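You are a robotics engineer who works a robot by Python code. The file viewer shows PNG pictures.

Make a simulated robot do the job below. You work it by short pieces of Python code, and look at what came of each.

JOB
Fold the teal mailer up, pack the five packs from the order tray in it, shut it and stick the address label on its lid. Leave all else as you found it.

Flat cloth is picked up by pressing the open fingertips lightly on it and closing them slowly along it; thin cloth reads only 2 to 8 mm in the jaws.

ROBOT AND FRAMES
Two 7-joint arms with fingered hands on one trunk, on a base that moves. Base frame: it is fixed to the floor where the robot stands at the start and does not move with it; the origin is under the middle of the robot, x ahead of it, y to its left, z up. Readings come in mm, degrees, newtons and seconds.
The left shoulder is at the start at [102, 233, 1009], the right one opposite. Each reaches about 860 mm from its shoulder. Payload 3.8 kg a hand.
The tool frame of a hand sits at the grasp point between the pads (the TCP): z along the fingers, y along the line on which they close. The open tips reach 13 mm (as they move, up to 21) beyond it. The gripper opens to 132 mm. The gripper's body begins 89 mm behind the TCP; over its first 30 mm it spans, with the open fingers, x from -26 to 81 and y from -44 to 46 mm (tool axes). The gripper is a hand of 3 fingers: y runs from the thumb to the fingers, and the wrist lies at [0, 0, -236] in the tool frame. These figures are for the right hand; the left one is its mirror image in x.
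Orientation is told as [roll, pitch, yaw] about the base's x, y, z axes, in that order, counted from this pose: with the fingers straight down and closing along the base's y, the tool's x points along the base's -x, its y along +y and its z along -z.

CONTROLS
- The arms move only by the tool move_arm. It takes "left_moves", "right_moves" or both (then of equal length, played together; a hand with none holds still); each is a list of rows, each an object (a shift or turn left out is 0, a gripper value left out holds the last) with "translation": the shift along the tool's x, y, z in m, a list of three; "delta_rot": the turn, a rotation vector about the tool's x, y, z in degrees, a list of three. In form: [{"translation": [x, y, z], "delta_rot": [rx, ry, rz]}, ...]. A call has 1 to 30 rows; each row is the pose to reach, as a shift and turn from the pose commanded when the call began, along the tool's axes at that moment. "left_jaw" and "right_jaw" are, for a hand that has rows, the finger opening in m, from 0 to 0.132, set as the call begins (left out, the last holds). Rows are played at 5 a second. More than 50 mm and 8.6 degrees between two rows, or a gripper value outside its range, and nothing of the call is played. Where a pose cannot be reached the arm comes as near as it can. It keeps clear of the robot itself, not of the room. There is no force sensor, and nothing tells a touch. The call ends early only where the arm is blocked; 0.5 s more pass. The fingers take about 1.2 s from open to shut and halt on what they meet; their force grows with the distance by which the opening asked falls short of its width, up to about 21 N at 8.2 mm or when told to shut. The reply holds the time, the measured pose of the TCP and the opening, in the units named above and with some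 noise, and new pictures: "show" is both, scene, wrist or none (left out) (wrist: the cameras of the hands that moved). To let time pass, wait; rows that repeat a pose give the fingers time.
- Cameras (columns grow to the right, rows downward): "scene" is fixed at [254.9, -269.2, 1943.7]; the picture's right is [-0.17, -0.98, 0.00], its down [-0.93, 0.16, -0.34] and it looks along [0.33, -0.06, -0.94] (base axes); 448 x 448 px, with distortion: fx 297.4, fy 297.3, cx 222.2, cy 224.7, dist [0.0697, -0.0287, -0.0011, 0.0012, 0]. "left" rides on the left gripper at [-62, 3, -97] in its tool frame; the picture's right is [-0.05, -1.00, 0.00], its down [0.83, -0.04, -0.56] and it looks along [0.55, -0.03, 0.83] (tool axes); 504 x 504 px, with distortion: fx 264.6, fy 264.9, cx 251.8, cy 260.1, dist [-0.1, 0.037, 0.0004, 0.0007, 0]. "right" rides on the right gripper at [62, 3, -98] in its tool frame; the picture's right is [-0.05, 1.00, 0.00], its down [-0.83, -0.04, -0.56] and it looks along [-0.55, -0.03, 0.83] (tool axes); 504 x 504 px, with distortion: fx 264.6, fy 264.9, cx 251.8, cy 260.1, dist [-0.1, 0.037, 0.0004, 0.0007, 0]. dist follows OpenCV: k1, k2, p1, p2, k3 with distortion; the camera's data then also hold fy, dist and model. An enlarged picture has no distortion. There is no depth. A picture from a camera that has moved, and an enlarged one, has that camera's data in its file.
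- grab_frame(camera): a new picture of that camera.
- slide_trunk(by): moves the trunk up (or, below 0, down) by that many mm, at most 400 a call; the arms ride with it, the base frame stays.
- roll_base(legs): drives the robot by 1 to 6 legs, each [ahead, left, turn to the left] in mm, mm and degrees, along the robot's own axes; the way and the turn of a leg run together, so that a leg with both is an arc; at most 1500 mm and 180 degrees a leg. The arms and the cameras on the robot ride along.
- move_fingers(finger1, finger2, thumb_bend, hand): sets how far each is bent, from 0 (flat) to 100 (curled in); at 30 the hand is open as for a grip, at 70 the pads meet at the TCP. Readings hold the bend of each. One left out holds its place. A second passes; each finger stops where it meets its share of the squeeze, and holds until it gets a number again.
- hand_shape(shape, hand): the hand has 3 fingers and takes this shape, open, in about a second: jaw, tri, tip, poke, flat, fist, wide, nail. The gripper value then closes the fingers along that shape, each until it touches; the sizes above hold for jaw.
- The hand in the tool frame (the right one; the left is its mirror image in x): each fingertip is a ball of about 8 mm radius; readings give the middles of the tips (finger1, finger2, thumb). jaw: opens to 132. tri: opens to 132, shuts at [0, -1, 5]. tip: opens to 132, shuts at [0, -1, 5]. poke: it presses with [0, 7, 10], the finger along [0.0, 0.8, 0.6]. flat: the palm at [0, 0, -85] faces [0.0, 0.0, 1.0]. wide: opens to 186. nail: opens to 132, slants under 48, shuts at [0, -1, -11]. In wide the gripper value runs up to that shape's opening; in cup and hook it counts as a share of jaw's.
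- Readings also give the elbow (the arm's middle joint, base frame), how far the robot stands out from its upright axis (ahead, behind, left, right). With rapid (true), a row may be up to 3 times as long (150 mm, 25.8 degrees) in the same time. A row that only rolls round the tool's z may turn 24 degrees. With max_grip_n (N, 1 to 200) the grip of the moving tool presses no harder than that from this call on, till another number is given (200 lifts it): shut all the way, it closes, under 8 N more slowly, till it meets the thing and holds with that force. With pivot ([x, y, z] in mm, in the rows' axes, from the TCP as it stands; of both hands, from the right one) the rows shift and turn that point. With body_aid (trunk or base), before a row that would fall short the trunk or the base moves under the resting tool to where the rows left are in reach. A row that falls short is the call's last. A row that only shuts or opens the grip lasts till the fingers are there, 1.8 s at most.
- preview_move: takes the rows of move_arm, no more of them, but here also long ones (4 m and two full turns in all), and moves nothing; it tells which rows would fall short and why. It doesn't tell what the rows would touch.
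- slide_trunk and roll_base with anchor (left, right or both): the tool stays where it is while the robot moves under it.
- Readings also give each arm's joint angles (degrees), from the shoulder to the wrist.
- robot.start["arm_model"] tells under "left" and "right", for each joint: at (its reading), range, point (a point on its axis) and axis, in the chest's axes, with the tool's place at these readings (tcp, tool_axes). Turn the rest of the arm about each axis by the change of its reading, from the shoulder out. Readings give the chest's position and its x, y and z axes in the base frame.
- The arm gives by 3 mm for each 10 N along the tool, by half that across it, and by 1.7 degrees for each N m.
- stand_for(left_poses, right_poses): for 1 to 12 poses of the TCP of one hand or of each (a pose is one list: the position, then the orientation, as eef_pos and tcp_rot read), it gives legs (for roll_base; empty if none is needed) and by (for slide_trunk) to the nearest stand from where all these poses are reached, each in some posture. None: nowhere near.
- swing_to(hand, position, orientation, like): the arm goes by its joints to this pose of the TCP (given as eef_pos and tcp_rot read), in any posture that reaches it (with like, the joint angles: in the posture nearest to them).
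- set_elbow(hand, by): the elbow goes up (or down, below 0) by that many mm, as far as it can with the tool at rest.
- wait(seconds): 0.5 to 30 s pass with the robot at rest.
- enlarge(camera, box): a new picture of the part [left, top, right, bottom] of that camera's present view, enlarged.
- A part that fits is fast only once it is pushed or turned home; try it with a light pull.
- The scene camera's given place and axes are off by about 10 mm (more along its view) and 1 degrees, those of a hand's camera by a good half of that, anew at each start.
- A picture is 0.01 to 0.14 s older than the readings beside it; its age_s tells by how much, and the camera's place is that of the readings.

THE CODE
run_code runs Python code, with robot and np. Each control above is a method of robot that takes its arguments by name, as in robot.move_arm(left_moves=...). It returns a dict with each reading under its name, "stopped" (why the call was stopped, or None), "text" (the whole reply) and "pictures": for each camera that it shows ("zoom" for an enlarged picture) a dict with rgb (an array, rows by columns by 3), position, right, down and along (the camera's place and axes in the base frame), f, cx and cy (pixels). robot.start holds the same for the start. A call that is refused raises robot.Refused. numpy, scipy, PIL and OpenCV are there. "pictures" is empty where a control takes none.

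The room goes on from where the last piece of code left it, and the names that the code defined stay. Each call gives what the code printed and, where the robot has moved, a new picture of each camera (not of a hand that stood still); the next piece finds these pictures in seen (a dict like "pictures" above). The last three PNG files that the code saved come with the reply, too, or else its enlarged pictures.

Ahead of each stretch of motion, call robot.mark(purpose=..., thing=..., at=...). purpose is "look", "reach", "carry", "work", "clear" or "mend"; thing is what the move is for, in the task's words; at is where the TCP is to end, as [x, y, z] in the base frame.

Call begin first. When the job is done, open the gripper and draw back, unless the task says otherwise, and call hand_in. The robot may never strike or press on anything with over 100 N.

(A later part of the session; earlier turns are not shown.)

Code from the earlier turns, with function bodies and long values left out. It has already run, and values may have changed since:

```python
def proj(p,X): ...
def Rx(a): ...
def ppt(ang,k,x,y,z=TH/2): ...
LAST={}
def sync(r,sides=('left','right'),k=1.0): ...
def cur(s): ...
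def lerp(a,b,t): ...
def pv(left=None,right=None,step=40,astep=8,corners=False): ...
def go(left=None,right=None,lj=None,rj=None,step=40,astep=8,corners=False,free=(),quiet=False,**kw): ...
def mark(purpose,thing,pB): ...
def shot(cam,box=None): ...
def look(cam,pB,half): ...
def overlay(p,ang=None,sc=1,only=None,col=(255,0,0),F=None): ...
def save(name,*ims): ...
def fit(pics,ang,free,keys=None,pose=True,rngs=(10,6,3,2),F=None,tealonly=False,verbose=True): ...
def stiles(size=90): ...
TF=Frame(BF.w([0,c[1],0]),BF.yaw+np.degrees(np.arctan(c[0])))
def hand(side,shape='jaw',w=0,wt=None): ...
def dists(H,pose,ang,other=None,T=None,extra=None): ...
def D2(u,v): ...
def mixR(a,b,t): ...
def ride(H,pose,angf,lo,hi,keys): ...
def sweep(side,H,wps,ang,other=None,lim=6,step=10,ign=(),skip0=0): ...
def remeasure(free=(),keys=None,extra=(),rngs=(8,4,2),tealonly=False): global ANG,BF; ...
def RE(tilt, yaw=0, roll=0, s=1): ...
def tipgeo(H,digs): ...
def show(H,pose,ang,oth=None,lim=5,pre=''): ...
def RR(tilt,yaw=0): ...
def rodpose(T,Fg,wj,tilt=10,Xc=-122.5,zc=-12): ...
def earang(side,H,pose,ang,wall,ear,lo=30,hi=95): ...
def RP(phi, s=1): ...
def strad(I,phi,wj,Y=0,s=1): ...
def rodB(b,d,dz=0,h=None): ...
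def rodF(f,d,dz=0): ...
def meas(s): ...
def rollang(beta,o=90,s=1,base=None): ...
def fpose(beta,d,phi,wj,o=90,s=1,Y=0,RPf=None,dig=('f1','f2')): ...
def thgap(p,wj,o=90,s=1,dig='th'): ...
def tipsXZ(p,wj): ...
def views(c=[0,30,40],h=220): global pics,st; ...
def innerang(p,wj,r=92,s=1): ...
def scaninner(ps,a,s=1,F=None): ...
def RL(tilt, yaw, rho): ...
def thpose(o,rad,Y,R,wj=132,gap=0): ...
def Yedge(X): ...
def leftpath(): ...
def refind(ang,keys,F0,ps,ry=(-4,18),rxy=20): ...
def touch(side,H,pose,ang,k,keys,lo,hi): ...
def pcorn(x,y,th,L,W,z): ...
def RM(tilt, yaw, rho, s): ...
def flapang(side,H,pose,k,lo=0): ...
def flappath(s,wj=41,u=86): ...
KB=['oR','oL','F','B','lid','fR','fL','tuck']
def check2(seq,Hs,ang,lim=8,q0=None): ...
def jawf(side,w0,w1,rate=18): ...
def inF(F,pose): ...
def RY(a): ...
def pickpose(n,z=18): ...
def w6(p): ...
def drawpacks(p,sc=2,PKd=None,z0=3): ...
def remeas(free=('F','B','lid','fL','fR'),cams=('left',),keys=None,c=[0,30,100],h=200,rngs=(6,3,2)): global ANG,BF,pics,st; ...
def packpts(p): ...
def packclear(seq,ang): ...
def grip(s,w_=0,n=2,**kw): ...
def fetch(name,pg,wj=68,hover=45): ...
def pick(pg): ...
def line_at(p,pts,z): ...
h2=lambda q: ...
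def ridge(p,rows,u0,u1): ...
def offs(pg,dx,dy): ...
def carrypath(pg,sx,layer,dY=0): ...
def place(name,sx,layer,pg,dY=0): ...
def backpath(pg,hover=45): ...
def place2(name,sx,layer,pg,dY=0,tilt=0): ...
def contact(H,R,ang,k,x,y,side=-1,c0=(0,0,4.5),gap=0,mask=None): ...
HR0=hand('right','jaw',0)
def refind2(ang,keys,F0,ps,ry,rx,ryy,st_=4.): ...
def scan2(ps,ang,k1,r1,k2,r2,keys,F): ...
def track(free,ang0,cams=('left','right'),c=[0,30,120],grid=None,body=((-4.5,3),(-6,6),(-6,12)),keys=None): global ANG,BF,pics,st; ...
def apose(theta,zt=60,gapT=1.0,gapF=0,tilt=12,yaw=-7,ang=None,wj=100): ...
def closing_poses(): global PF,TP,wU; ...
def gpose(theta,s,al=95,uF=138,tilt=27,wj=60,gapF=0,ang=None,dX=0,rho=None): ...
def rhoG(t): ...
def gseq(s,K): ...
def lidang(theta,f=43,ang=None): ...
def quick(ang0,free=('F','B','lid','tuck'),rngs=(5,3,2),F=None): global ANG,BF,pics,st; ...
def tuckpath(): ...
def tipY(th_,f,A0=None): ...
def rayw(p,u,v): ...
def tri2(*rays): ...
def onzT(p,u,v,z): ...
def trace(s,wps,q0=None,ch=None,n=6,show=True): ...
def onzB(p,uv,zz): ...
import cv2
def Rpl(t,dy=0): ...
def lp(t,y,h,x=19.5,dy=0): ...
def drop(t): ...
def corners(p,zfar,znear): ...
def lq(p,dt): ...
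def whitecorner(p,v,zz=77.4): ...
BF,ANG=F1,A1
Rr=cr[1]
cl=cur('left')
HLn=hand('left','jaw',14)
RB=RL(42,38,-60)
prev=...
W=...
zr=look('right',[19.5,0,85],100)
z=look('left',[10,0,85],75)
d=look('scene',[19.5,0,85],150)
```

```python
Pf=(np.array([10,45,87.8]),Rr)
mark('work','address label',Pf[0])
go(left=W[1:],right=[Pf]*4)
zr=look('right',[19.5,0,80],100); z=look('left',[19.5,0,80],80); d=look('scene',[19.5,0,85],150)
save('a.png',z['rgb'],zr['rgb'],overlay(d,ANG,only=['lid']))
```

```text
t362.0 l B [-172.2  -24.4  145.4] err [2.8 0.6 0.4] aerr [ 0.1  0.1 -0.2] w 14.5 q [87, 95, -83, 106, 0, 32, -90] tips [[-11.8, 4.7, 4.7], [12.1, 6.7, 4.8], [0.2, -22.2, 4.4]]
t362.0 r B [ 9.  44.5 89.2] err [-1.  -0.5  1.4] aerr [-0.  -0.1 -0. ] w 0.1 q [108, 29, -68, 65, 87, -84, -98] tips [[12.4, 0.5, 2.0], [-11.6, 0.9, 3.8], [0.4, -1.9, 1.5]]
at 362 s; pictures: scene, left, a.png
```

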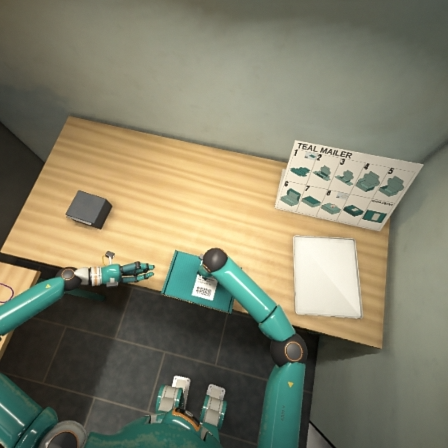

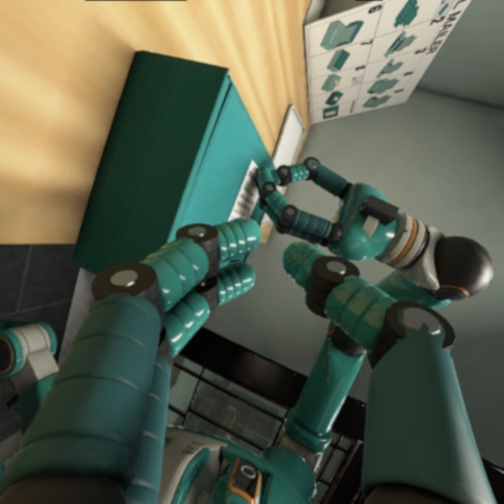

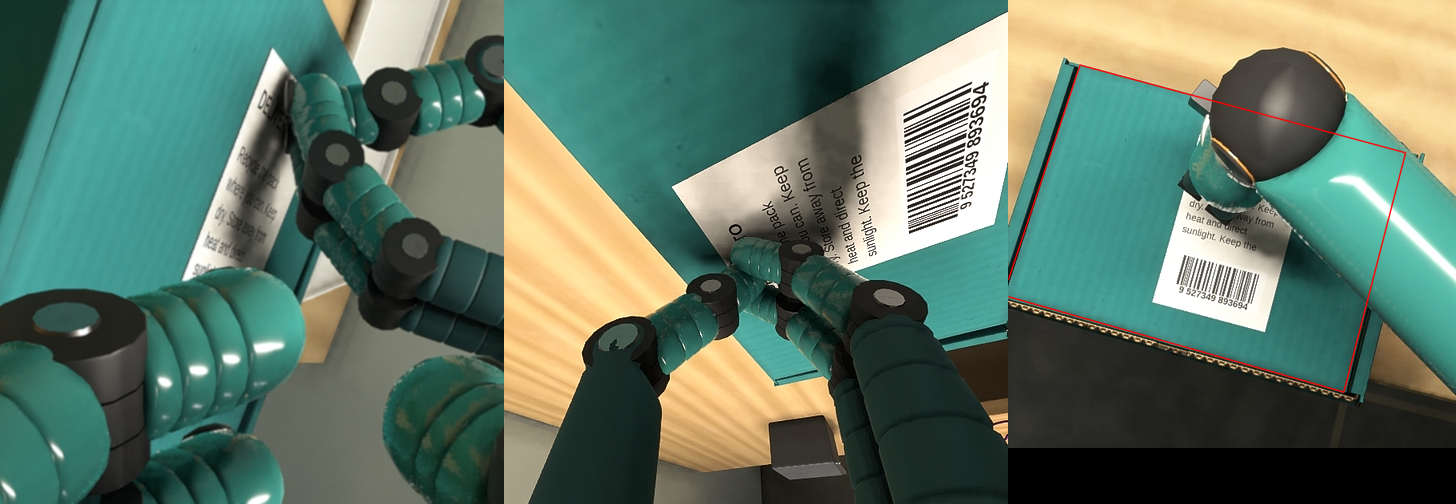

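```python
def dab(x,y,zp,frm,n=4):
    f=np.array(frm,float); t=np.array([x,y,zp],float)
    return [(np.array([f[0],f[1],97.]),Rr),(np.array([(f[0]+x)/2,(f[1]+y)/2,104.]),Rr),(np.array([x,y,98.]),Rr),(np.array([x,y,92.]),Rr)]+[(t,Rr)]*n
S1=dab(10,6,87.3,cur('right')[0]); mark('work','address label',S1[-1][0])
go(right=S1)
za=look('right',[19.5,0,80],100)
S2=dab(10,-32,86.5,cur('right')[0]); mark('work','address label',S2[-1][0])
go(right=S2)
zr=look('right',[19.5,0,80],100); z=look('left',[19.5,0,80],80); d=look('scene',[19.5,0,85],150)
save('a.png',za['rgb'],zr['rgb']); save('b.png',z['rgb'],overlay(d,ANG,only=['lid']))
```

```text
t362.9 r B [11.4  7.3 87.8] err [1.4 1.3 0.5] aerr [ 0.4  0.  -0.1] w 0.1 q [106, 33, -68, 78, 86, -84, -89] tips [[11.9, -1.3, 1.9], [-11.6, 0.9, 3.8], [0.4, -1.9, 1.5]]
t363.8 r B [  8.9 -32.2  86.9] err [-1.1 -0.2  0.4] aerr [ 0.1  0.1 -0. ] w 0.1 q [105, 36, -68, 88, 85, -84, -82] tips [[12.2, -0.6, 1.7], [-11.6, 0.9, 3.8], [0.4, -1.9, 1.5]]
at 364 s; pictures: scene, right, a.png, b.png
```

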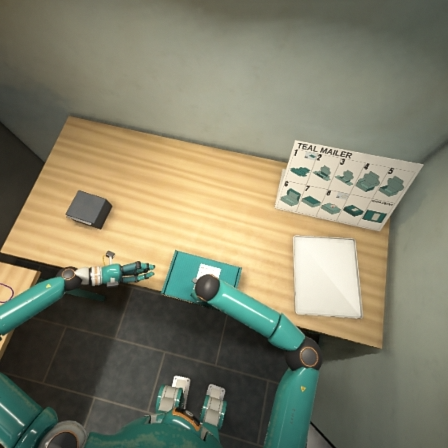

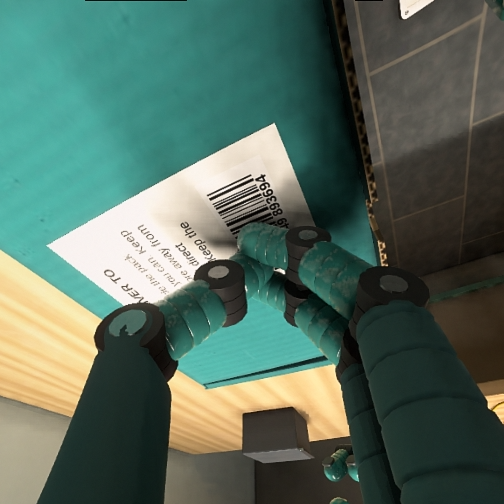

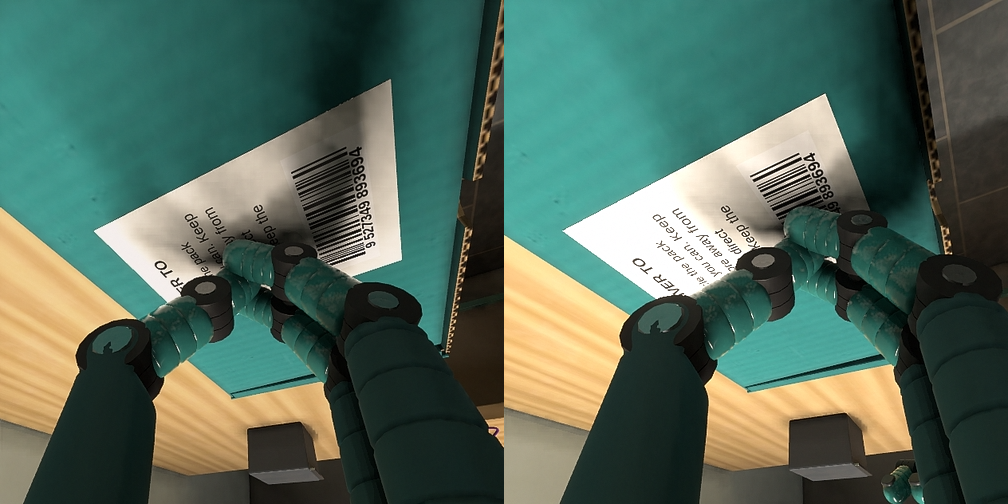

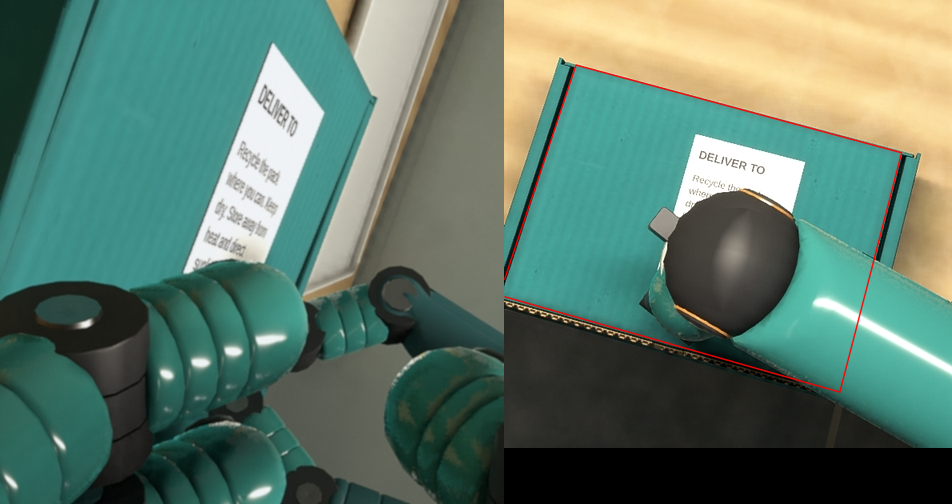

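```python
P=(np.array([10,-32,83.3]),Rr)
go(right=[P,P,P]); 
r=robot.wait(seconds=0.7); LAST['r']=r; print(meas('right')[0].round(1),r['right_fingertips'],r['right_bend'])
zr=look('right',[19.5,0,80],100); zf=look('right',[60,-80,76],30); z=look('left',[-118,-20,76],50)
save('a.png',zr['rgb'],overlay(zf,ANG,only=['lid','F']),overlay(z,ANG,only=['lid']))
```

```text
t364.2 r B [  8.7 -31.   86.8] err [-1.3  1.   3.5] aerr [ 0.1 -0.  -0. ] w 0.1 q [105, 35, -68, 88, 85, -84, -82] tips [[12.2, -0.6, 1.7], [-11.6, 0.9, 3.8], [0.4, -1.9, 1.5]]
[  8.6 -30.9  86.7] [[12.2, -0.6, 1.7], [-11.6, 0.9, 3.8], [0.0, -2.2, 1.7]] [74.0, 73.0, 72.0]
at 365 s; pictures: scene, a.png
```

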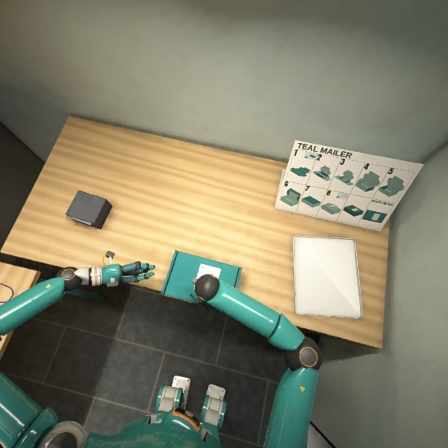

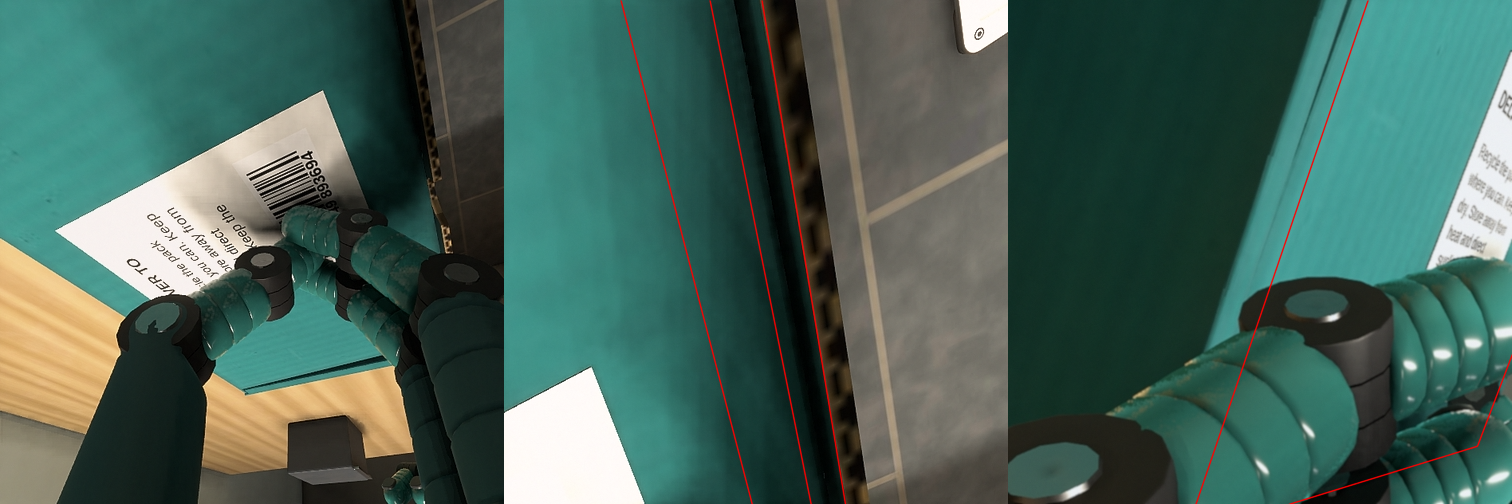

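```python
d0=look('scene',[0,40,78],130); l0=look('left',[0,50,78],70)
go(right=[(np.array([10,-32,87.]),Rr),(np.array([10,-28,87.]),Rr),(np.array([10,-24,87.]),Rr)])
d1=look('scene',[0,40,78],130); l1=look('left',[0,50,78],70)
def shift(a,b,pB,h=14):
    uv=np.round(proj(a,BF.w(np.array(pB,float)))).astype(int).ravel()
    A_=cv2.cvtColor(a['rgb'],cv2.COLOR_RGB2GRAY).astype(np.float32); B_=cv2.cvtColor(b['rgb'],cv2.COLOR_RGB2GRAY).astype(np.float32)
    T=A_[uv[1]-h:uv[1]+h,uv[0]-h:uv[0]+h]; S=cv2.matchTemplate(B_,T,cv2.TM_CCOEFF_NORMED); y,x=np.unravel_index(S.argmax(),S.shape)
    def sub(m,c,p): return 0.5*(m-p)/(m-2*c+p)
    xx=x+sub(S[y,x-1],S[y,x],S[y,x+1]); yy=y+sub(S[y-1,x],S[y,x],S[y+1,x])
    return (onzB(b,(xx+h,yy+h),pB[2])-onzB(a,uv,pB[2]))[:2].round(1),round(float(S.max()),2)
for nm_,p in (('label TL',(-21,55,77.6)),('label TR',(55,56,77.6)),('box TL',(-120,82,77)),('box TR',(120,82,77))):
    try: print(nm_,shift(d0,d1,p,9))
    except Exception as e: print(nm_,e)
save('a.png',d0['rgb'],d1['rgb']); save('b.png',l0['rgb'],l1['rgb'])
```

```text
t365.5 r B [  9.7 -24.7  87.1] err [-0.3 -0.7  0.1] aerr [-0.2 -0.1  0.1] w 0.1 q [105, 35, -68, 86, 86, -84, -83] tips [[12.2, -0.6, 1.7], [-11.6, 0.9, 3.8], [0.2, -1.1, 0.7]]
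label TL (array([-0.,  0.]), 1.0)
label TR (array([-0.,  0.]), 1.0)
box TL (array([0., 0.]), 1.0)
box TR index 441 is out of bounds for axis 1 with size 441
at 366 s; pictures: scene, right, a.png, b.png
```

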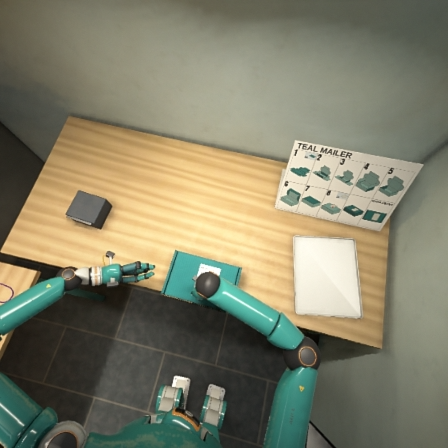

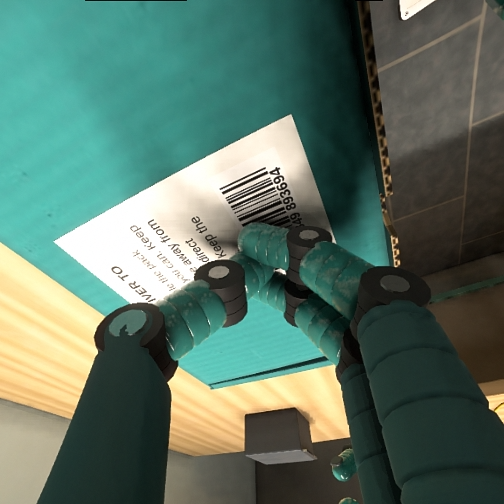

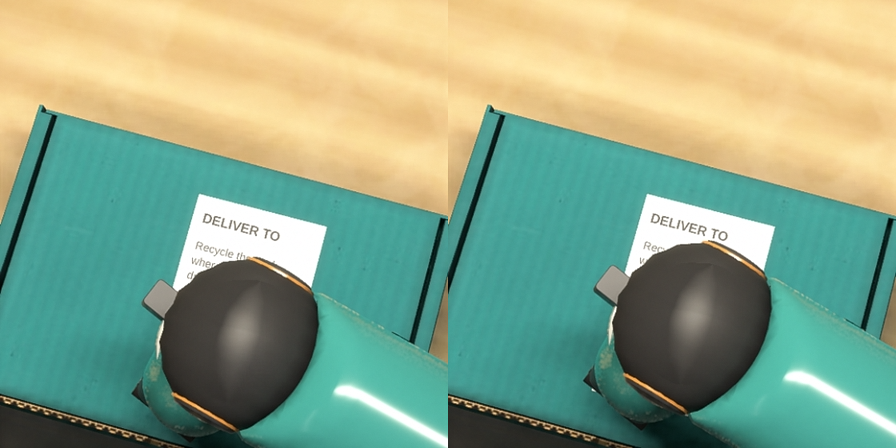

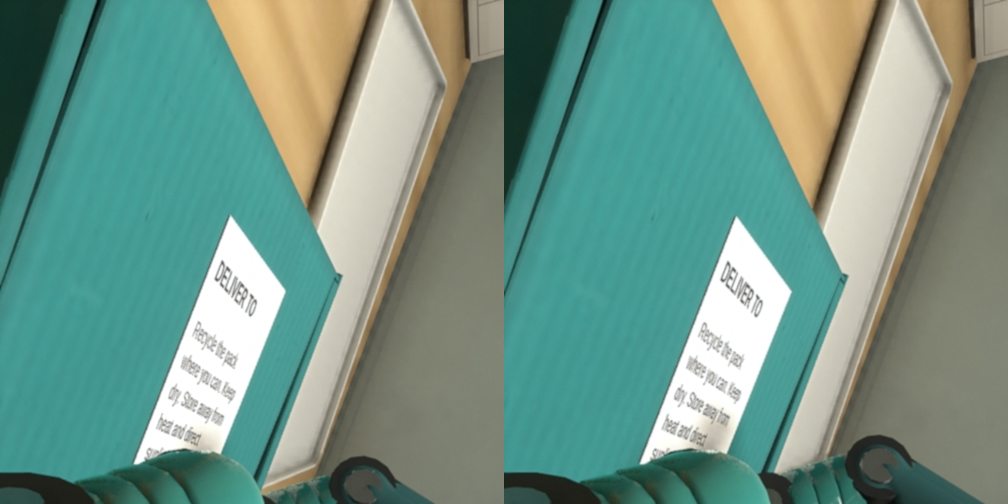

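```python
S=[(np.array([10,y,zz]),Rr) for y,zz in ((-19,86),(-11,85.2),(-2,85),(7,85),(7,85),(7,85))]
mark('work','address label',S[-1][0])
go(right=S)
d2=look('scene',[0,40,78],130)
for nm_,p in (('label TL',(-21,55,77.6)),('box TL',(-120,82,77))):
    try: print(nm_,shift(d1,d2,p,9))
    except Exception as e: print(nm_,e)
zr=look('right',[19.5,0,80],100)
save('a.png',d2['rgb'],zr['rgb'])
```

```text
t366.1 r B [ 8.2  3.4 86.9] err [-1.8 -3.6  1.9] aerr [-0.1 -0.1 -0.1] w 0.1 q [106, 33, -68, 77, 86, -84, -89] tips [[12.2, -0.6, 1.7], [-11.6, 0.9, 3.8], [0.2, -1.1, 0.7]]
label TL (array([-0.4,  0. ]), 0.95)
box TL (array([0., 0.]), 1.0)
at 366 s; pictures: scene, right, a.png
```

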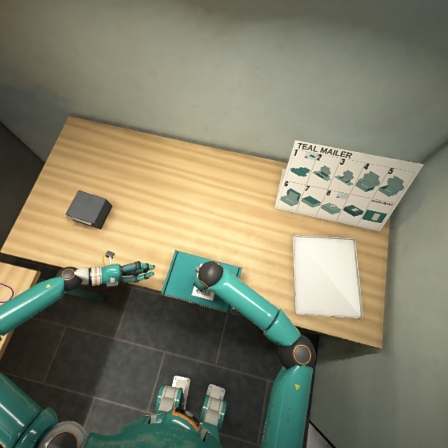

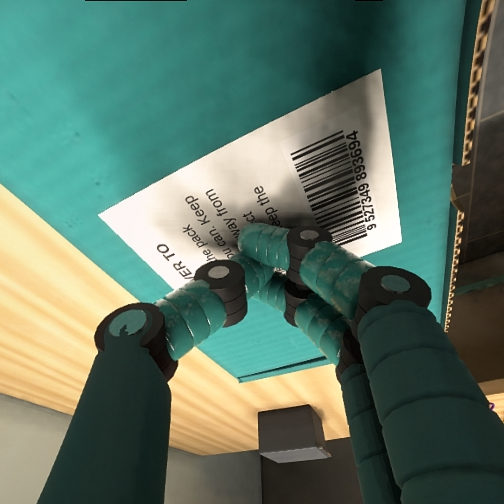

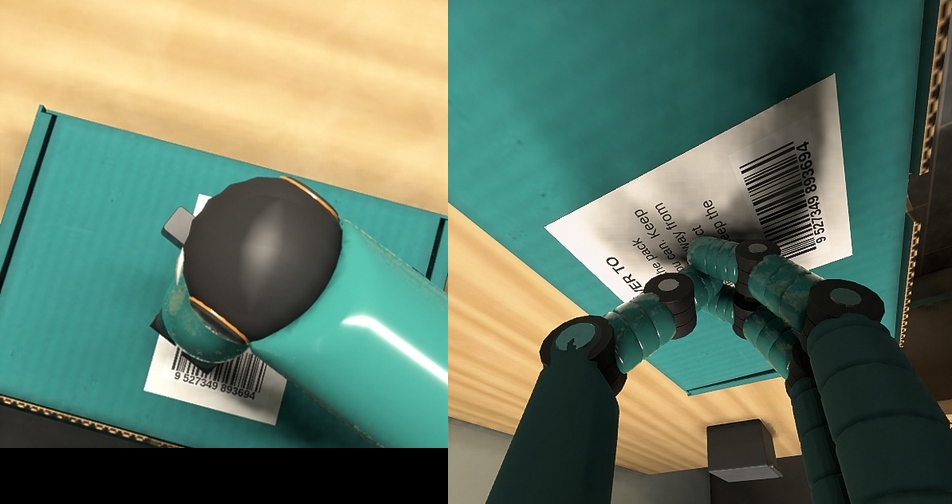

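```python
S=[(np.array([10,y,zz]),Rr) for y,zz in [(7,83.2)]*4]
go(right=S); r=robot.wait(seconds=0.5); LAST['r']=r; print(meas('right')[0].round(1))
S=[(np.array([10,y,zz]),Rr) for y,zz in ((14,85),(24,85.3),(35,85.5),(45,85.3),(45,84),(45,84),(45,84),(45,84))]
mark('work','address label',S[-1][0])
go(right=S); r=robot.wait(seconds=0.5); LAST['r']=r; print(meas('right')[0].round(1))
d3=look('scene',[0,0,78],150); zr=look('right',[19.5,0,80],100)
save('a.png',overlay(d3,ANG,only=['lid']),zr['rgb'])
print('BL',whitecorner(d3,(-1,-1)).round(1),'BR',whitecorner(d3,(1,-1)).round(1),'TR',whitecorner(zr,(1,1)).round(1))
```

```text
t366.5 r B [ 8.2  3.4 86.8] err [-1.8 -3.6  3.6] aerr [-0.1 -0.1  0. ] w 0.1 q [106, 33, -68, 78, 86, -84, -89] tips [[12.2, -0.6, 1.7], [-11.6, 0.9, 3.8], [0.2, -1.1, 0.7]]
[ 8.2  3.5 86.7]
t367.7 r B [ 8.9 42.9 88.2] err [-1.1 -2.1  4.2] aerr [-0.1 -0.1  0. ] w 0.1 q [107, 29, -67, 65, 86, -84, -98] tips [[12.2, -0.6, 1.7], [-11.6, 0.9, 3.8], [0.2, -1.1, 0.7]]
[ 8.9 43.  88.2]
BL [-18.9 -52.4  77.4] BR [ 56.4 -50.8  77.4] TR [54.1 61.3 77.4]
at 368 s; pictures: scene, right, a.png
```

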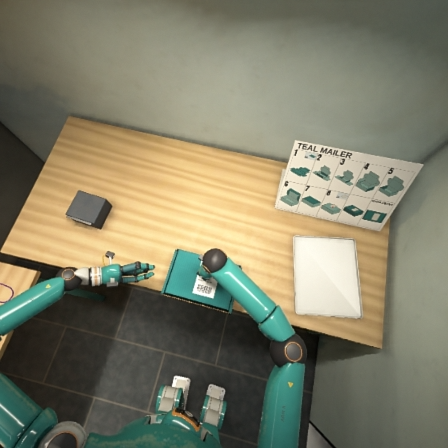

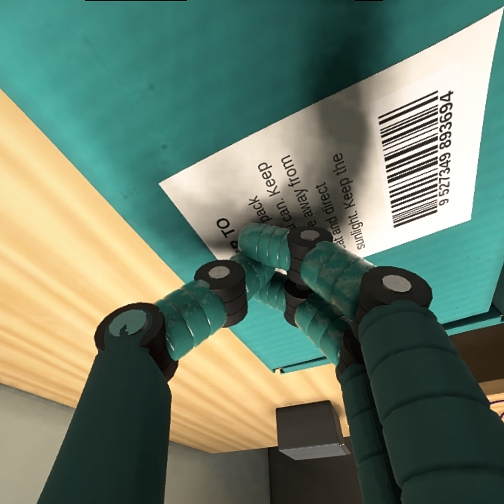

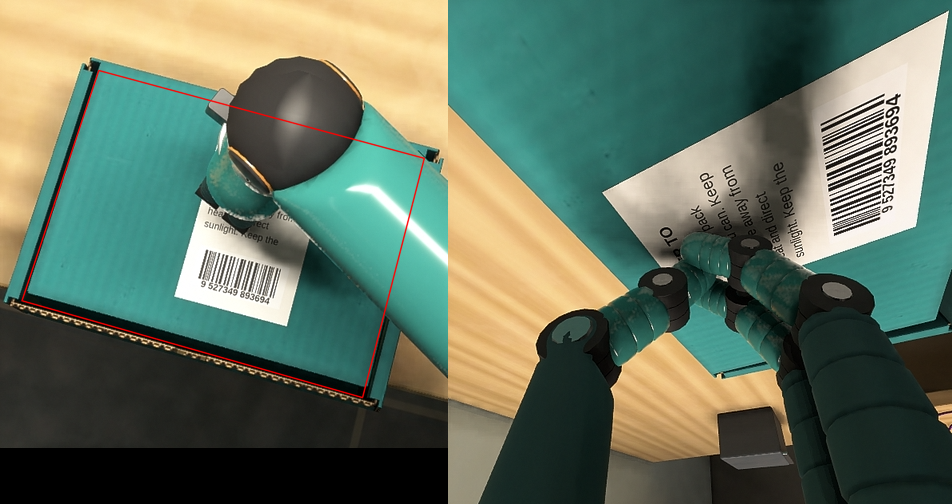

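```python
S=[(np.array([10,y,zz]),Rr) for y,zz in ((41,84),(37,84),(33,84))]
mark('mend','mailer lid',S[-1][0])
go(right=S)
d3=look('scene',[0,0,78],150); zr=look('right',[19.5,0,80],100); z=look('left',[-120,60,70],45)
save('a.png',overlay(d3,ANG,only=['lid']),zr['rgb'],z['rgb'])
print('BL',whitecorner(d3,(-1,-1)).round(1),'BR',whitecorner(d3,(1,-1)).round(1),'TR',whitecorner(zr,(1,1)).round(1))
```

```text
t368.8 r B [ 9.1 34.  87.6] err [-0.9  1.   3.6] aerr [0.5 0.  0. ] w 0.1 q [107, 30, -67, 69, 86, -84, -95] tips [[12.6, -0.8, 1.2], [-11.6, 0.9, 3.8], [0.2, -1.1, 0.7]]
BL [-18.9 -52.4  77.4] BR [ 56.4 -50.8  77.4] TR [55.1 60.8 77.4]
at 369 s; pictures: scene, right, a.png
```

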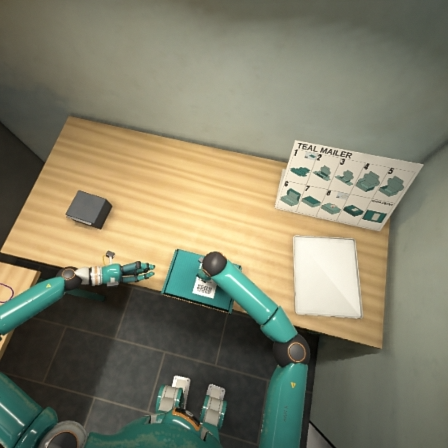

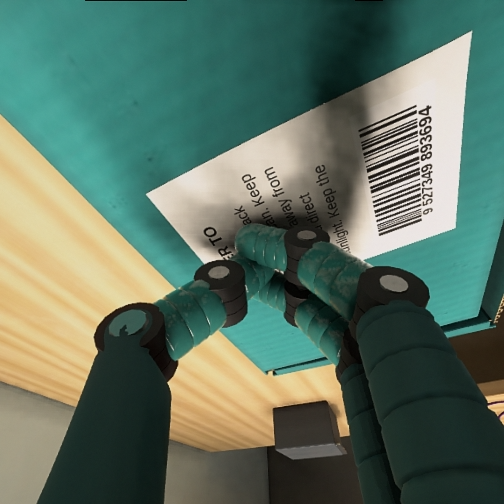

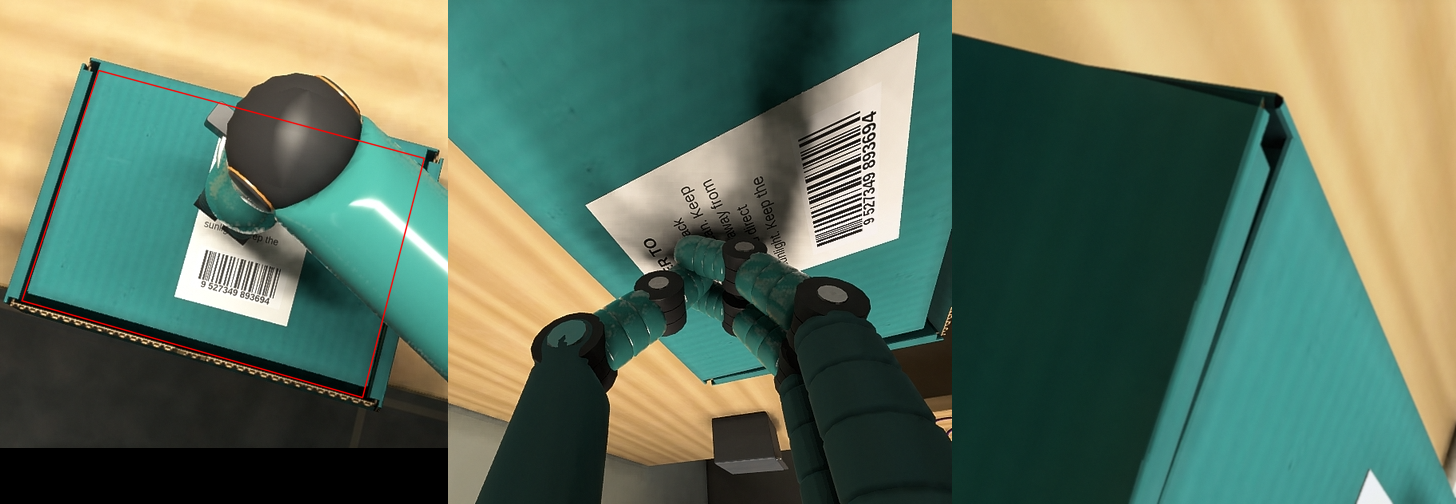

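```python
pics=[shot('left'),shot('right'),look('scene',[0,0,90],200)]; st=stiles()
F1,A1=fit(pics+st,dict(ANG,B=85.5,lid=95.5,F=88),['F','B','lid'],keys=KB+['iL','iR'],rngs=(4,3,2)); print('box',TF.b(F1.O).round(1),round(F1.yaw-TF.yaw,1),180-A1['B']-A1['lid'])
save('a.png',*[overlay(p,A1,F=F1) for p in pics])
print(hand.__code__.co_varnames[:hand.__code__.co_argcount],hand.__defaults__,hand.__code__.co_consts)
for w_ in (186,170,163):
    try:
        H=hand('right','wide',w_); print(w_,[(str(n),np.round(p,0).tolist(),float(r_)) for p,r_,n in zip(*H) if n in('f1T','thT')])
    except Exception as e: print('no wide',e)
H=hand('right','jaw',132); print([(str(n),np.round(p,0).tolist(),float(r_)) for p,r_,n in zip(*H) if n[:2]=='f1'])
```

```text
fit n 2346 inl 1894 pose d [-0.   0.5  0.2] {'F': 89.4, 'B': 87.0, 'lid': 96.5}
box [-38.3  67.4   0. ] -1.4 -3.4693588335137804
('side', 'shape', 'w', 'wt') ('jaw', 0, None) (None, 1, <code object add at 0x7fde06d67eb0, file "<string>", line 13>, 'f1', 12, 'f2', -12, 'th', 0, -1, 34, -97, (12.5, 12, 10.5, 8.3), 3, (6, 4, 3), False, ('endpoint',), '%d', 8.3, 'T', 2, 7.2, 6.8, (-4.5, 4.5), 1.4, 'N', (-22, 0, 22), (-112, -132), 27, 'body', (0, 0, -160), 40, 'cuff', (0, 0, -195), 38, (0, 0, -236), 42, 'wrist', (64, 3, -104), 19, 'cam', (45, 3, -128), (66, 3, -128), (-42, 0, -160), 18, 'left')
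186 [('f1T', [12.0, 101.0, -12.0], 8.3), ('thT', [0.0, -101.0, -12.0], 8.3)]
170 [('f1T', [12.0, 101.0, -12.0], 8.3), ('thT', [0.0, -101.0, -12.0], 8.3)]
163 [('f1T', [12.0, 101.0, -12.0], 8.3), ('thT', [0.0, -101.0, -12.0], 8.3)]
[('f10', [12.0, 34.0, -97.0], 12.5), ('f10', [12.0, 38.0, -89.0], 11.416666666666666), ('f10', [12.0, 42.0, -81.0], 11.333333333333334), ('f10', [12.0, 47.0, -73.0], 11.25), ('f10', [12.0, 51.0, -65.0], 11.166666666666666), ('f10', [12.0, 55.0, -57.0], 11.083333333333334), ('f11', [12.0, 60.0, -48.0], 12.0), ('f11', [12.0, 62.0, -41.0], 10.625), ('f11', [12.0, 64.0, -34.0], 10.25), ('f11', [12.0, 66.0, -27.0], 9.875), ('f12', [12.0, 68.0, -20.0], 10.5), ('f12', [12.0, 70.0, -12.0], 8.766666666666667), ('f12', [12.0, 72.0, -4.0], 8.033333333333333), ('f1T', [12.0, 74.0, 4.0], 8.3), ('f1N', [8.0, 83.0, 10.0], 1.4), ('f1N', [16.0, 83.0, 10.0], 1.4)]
at 369 s; pictures: a.png
```

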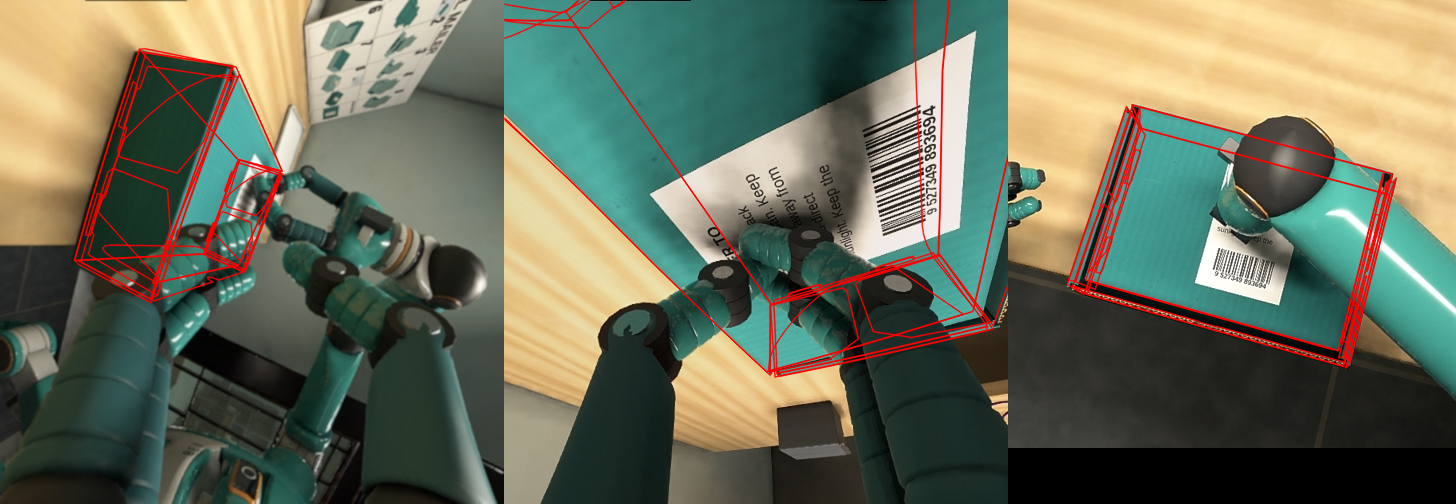

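```python
BF=F1; ANG=A1
cr=cur('right'); RV=RM(90,0,0,1); print(np.round(RV,2))
W=[(cr[0]+[0,0,14],cr[1]),(np.array([24,20,108.]),mixR(cr[1],RV,.45)),(np.array([38,3,112.]),RV)]
trace('right',[cr]+W+[(np.array([38,3,66.]),RV),(np.array([38,38,66.]),RV)])
mark('reach','mailer',[38,3,66])
go(right=W)
r=robot.hand_shape(shape='wide',hand='right'); LAST['r']=r; print(r['right_fingertips'],r['right_grip_width'],r['right_bend'],r['stopped'])
pics=[shot('left'),shot('right'),look('scene',[0,0,90],200)]; st=stiles()
F1,A1=fit(pics+st,dict(ANG,B=86,lid=95.5),['F','B','lid'],keys=KB+['iL','iR'],rngs=(4,3,2)); print('box',TF.b(F1.O).round(1),round(F1.yaw-TF.yaw,1),180-A1['B']-A1['lid'])
save('a.png',*[overlay(p,A1,F=F1,only=['lid','B','F']) for p in pics])
save('b.png',look('right',[118,-75,72],25)['rgb'],look('right',[-100,-78,72],30)['rgb'],look('right',[118,80,72],25)['rgb'])
```

```text
[[ 1.  0. -0.]
 [ 0. -1.  0.]
 [-0.  0. -1.]]
  TF [-27. 100.  98.] q [116.  33. -82.  69.  99. -76. -96.] err 0.0 elbowTF [255. -87. 349.] wristTF [ 10.  83. 330.]
  TF [-14.  87. 108.] q [ 119.   33.  -86.   70.  103.  -79. -106.] err 0.0 elbowTF [254. -89. 365.] wristTF [  8.  80. 343.]
  TF [ -0.  69. 112.] q [ 122.   33.  -89.   71.  106.  -82. -116.] err 0.0 elbowTF [250. -92. 381.] wristTF [ -0.  69. 348.]
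  TF [-0. 69. 66.] q [ 117.   32.  -90.   72.  102.  -79. -115.] err 0.0 elbowTF [249. -87. 353.] wristTF [ -0.  69. 302.]
  TF [  1. 104.  66.] q [ 117.   28.  -89.   59.  102.  -81. -123.] err 0.0 elbowTF [227. -87. 342.] wristTF [  1. 104. 302.]
t369.9 r B [ 38.2   3.6 109.3] err [ 0.2  0.6 -2.7] aerr [0.2 0.1 0.2] w 0.1 q [110, 32, -70, 72, 89, -94, -114] tips [[11.8, 0.1, 1.6], [-11.6, 0.9, 3.8], [0.2, -1.1, 0.7]]
[[11.5, 98.9, -10.0], [-12.1, 97.9, -8.7], [-0.1, -96.8, -11.2]] 152.1 [6.0, 7.0, 32.0] None
fit n 2291 inl 1767 pose d [0.1 0.  0. ] {'F': 89.3, 'B': 87.0, 'lid': 95.6}
box [-38.2  67.4   0. ] -1.4 -2.6643296281752384
at 371 s; pictures: scene, right, a.png, b.png
```

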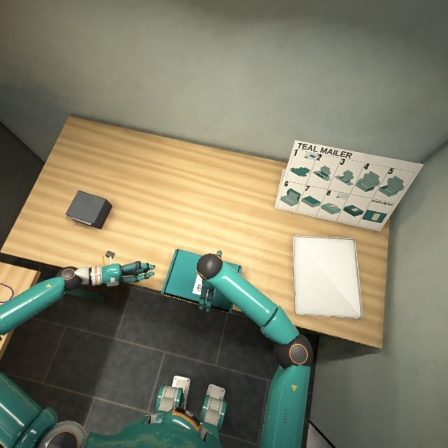

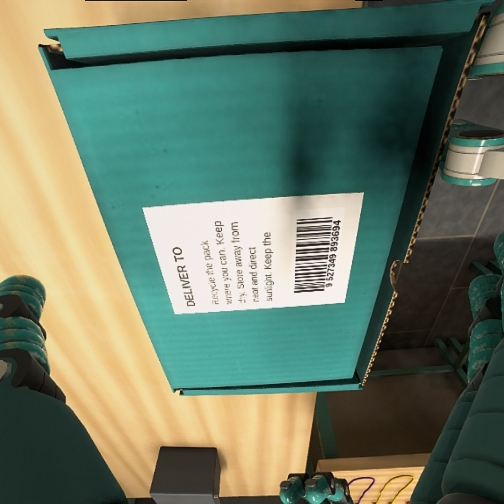

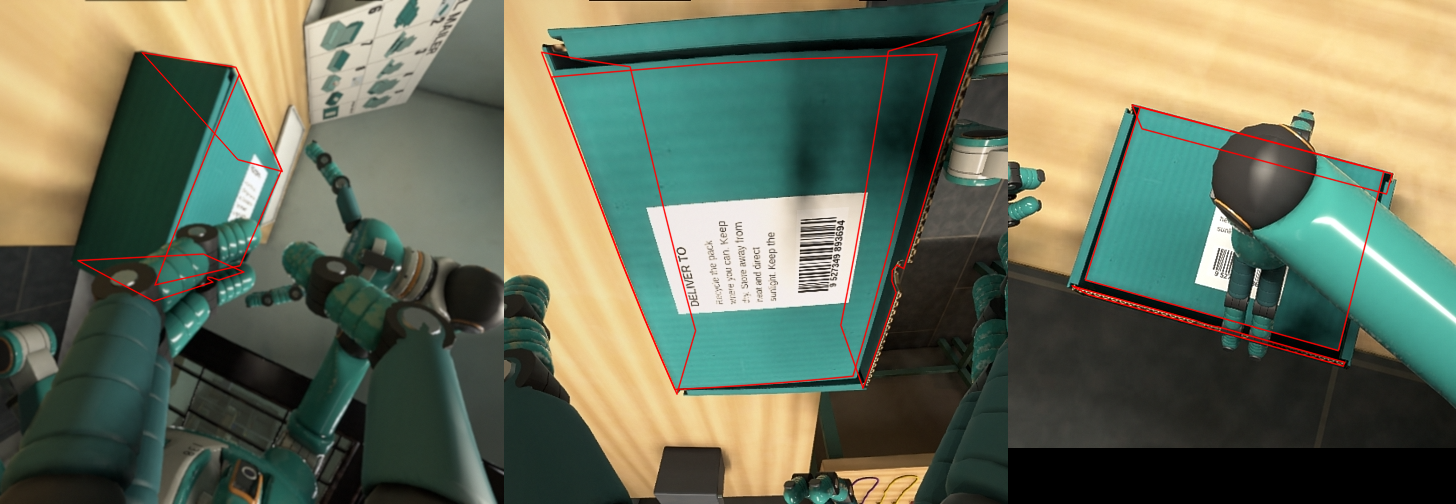

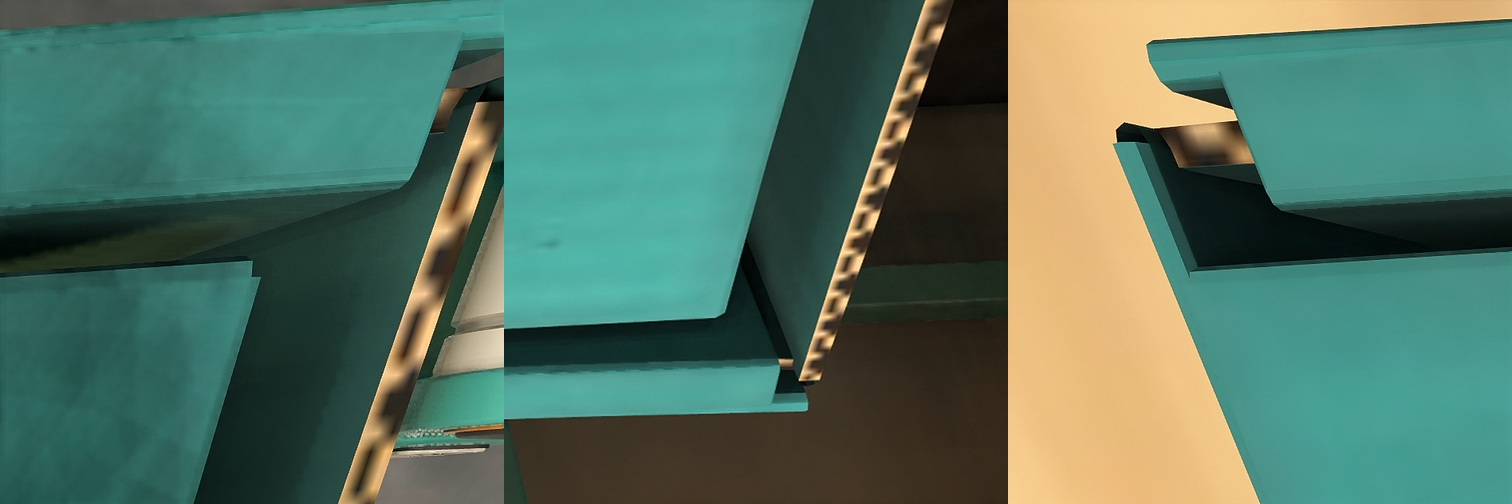

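```python
BF=F1; ANG=A1; sync(LAST['r'],('right',)); 
print(ppt(ANG,'B',0,157,0),ppt(ANG,'F',0,-157,0))
m=meas('right'); z1=look('right',[38,86,77],45); z2=look('right',[38,-83,77],45)
W=[(np.array([38,2.4,90.]),RV),(np.array([38,2.4,76.]),RV),(np.array([38,2.4,67.]),RV)]
go(right=W)
m=meas('right')
for tp in LAST['r']['right_fingertips']: print((m[0]+m[1]@np.array(tp)).round(1))
save('a.png',look('left',[38,88,77],40)['rgb'],shot('right')['rgb'],look('scene',[30,0,78],130)['rgb'])
```

```text
[ 0.  86.4 76. ] [  0.  -83.4  76.1]
t371.8 r B [38.6  1.7 66.4] err [ 0.6 -0.7 -0.6] aerr [ 0.3 -0.2  0.1] w 185.3 q [106, 30, -71, 73, 86, -91, -114] tips [[11.8, 100.5, -12.1], [-11.9, 103.8, -12.8], [-0.3, -102.0, -15.7]]
[ 50.5 -98.8  78. ]
[  26.8 -102.1   78.6]
[ 38.2 103.7  82.6]
at 372 s; pictures: scene, right, a.png
```

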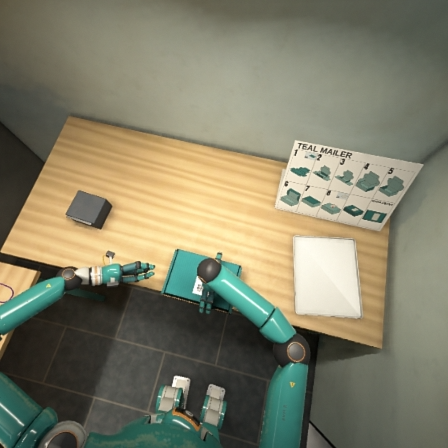

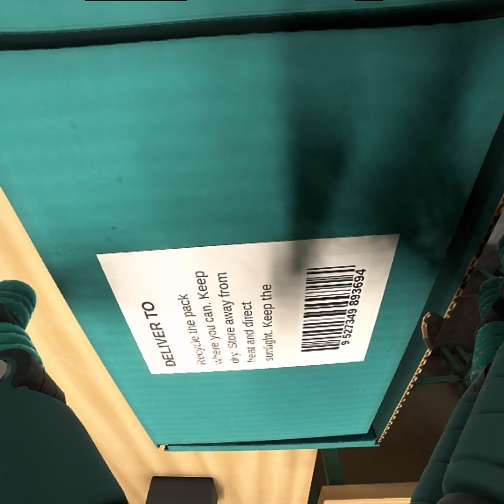

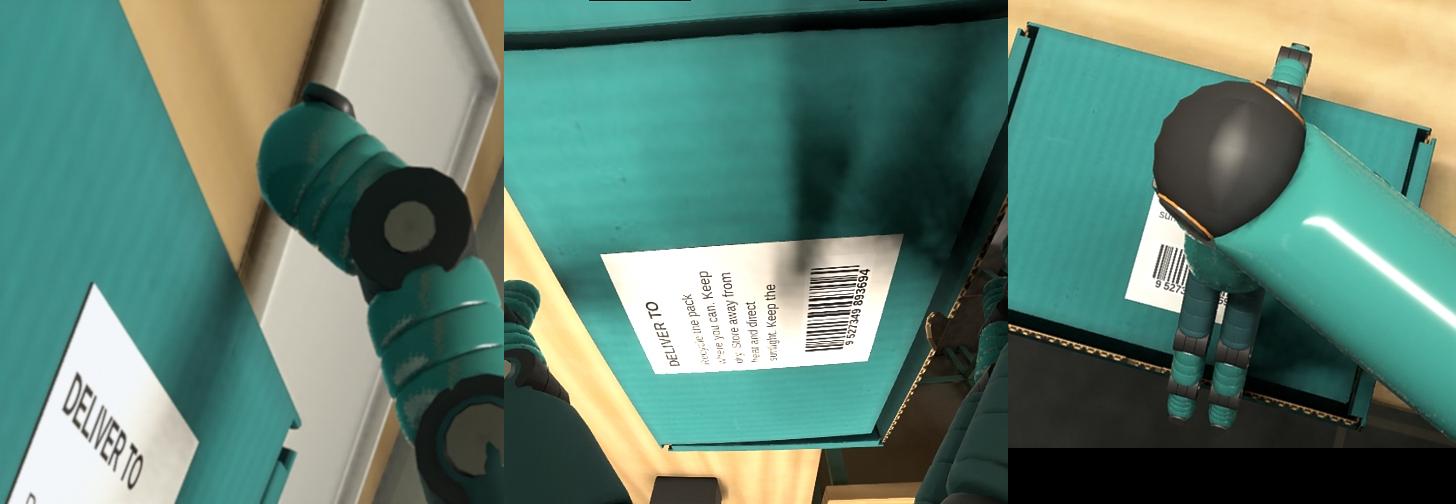

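```python
P=(np.array([38,1.5,62.]),RV)
mark('mend','mailer back wall',P[0])
go(right=[P]); 
r=robot.move_arm(right_moves=[{'translation':[0,0,0]}]*3,right_jaw=0.13,max_grip_n=7); LAST['r']=r
print(r['stopped'],r['right_grip_width'],r['right_bend'],r['right_shape'])
m=meas('right'); print(m[0].round(1))
for tp in LAST['r']['right_fingertips']: print((m[0]+m[1]@np.array(tp)).round(1))
save('a.png',look('left',[-40,84,72],70)['rgb'],shot('right')['rgb'],look('scene',[0,0,78],150)['rgb'])
```

```text
t372.4 r B [39.2  0.  61.7] err [ 1.2 -1.5 -0.3] aerr [ 0.3 -0.2  0.1] w 185.3 q [106, 30, -71, 73, 86, -91, -113] tips [[11.8, 100.5, -12.1], [-11.9, 103.8, -12.8], [-0.3, -102.0, -15.7]]
None 167.4 [13.0, 13.0, 1.0] wide
[39.1 -1.3 63.1]
[ 51.5 -93.6  68.7]
[ 27.3 -93.4  68.3]
[38.6 89.3 70.7]
at 374 s; pictures: scene, right, a.png
```

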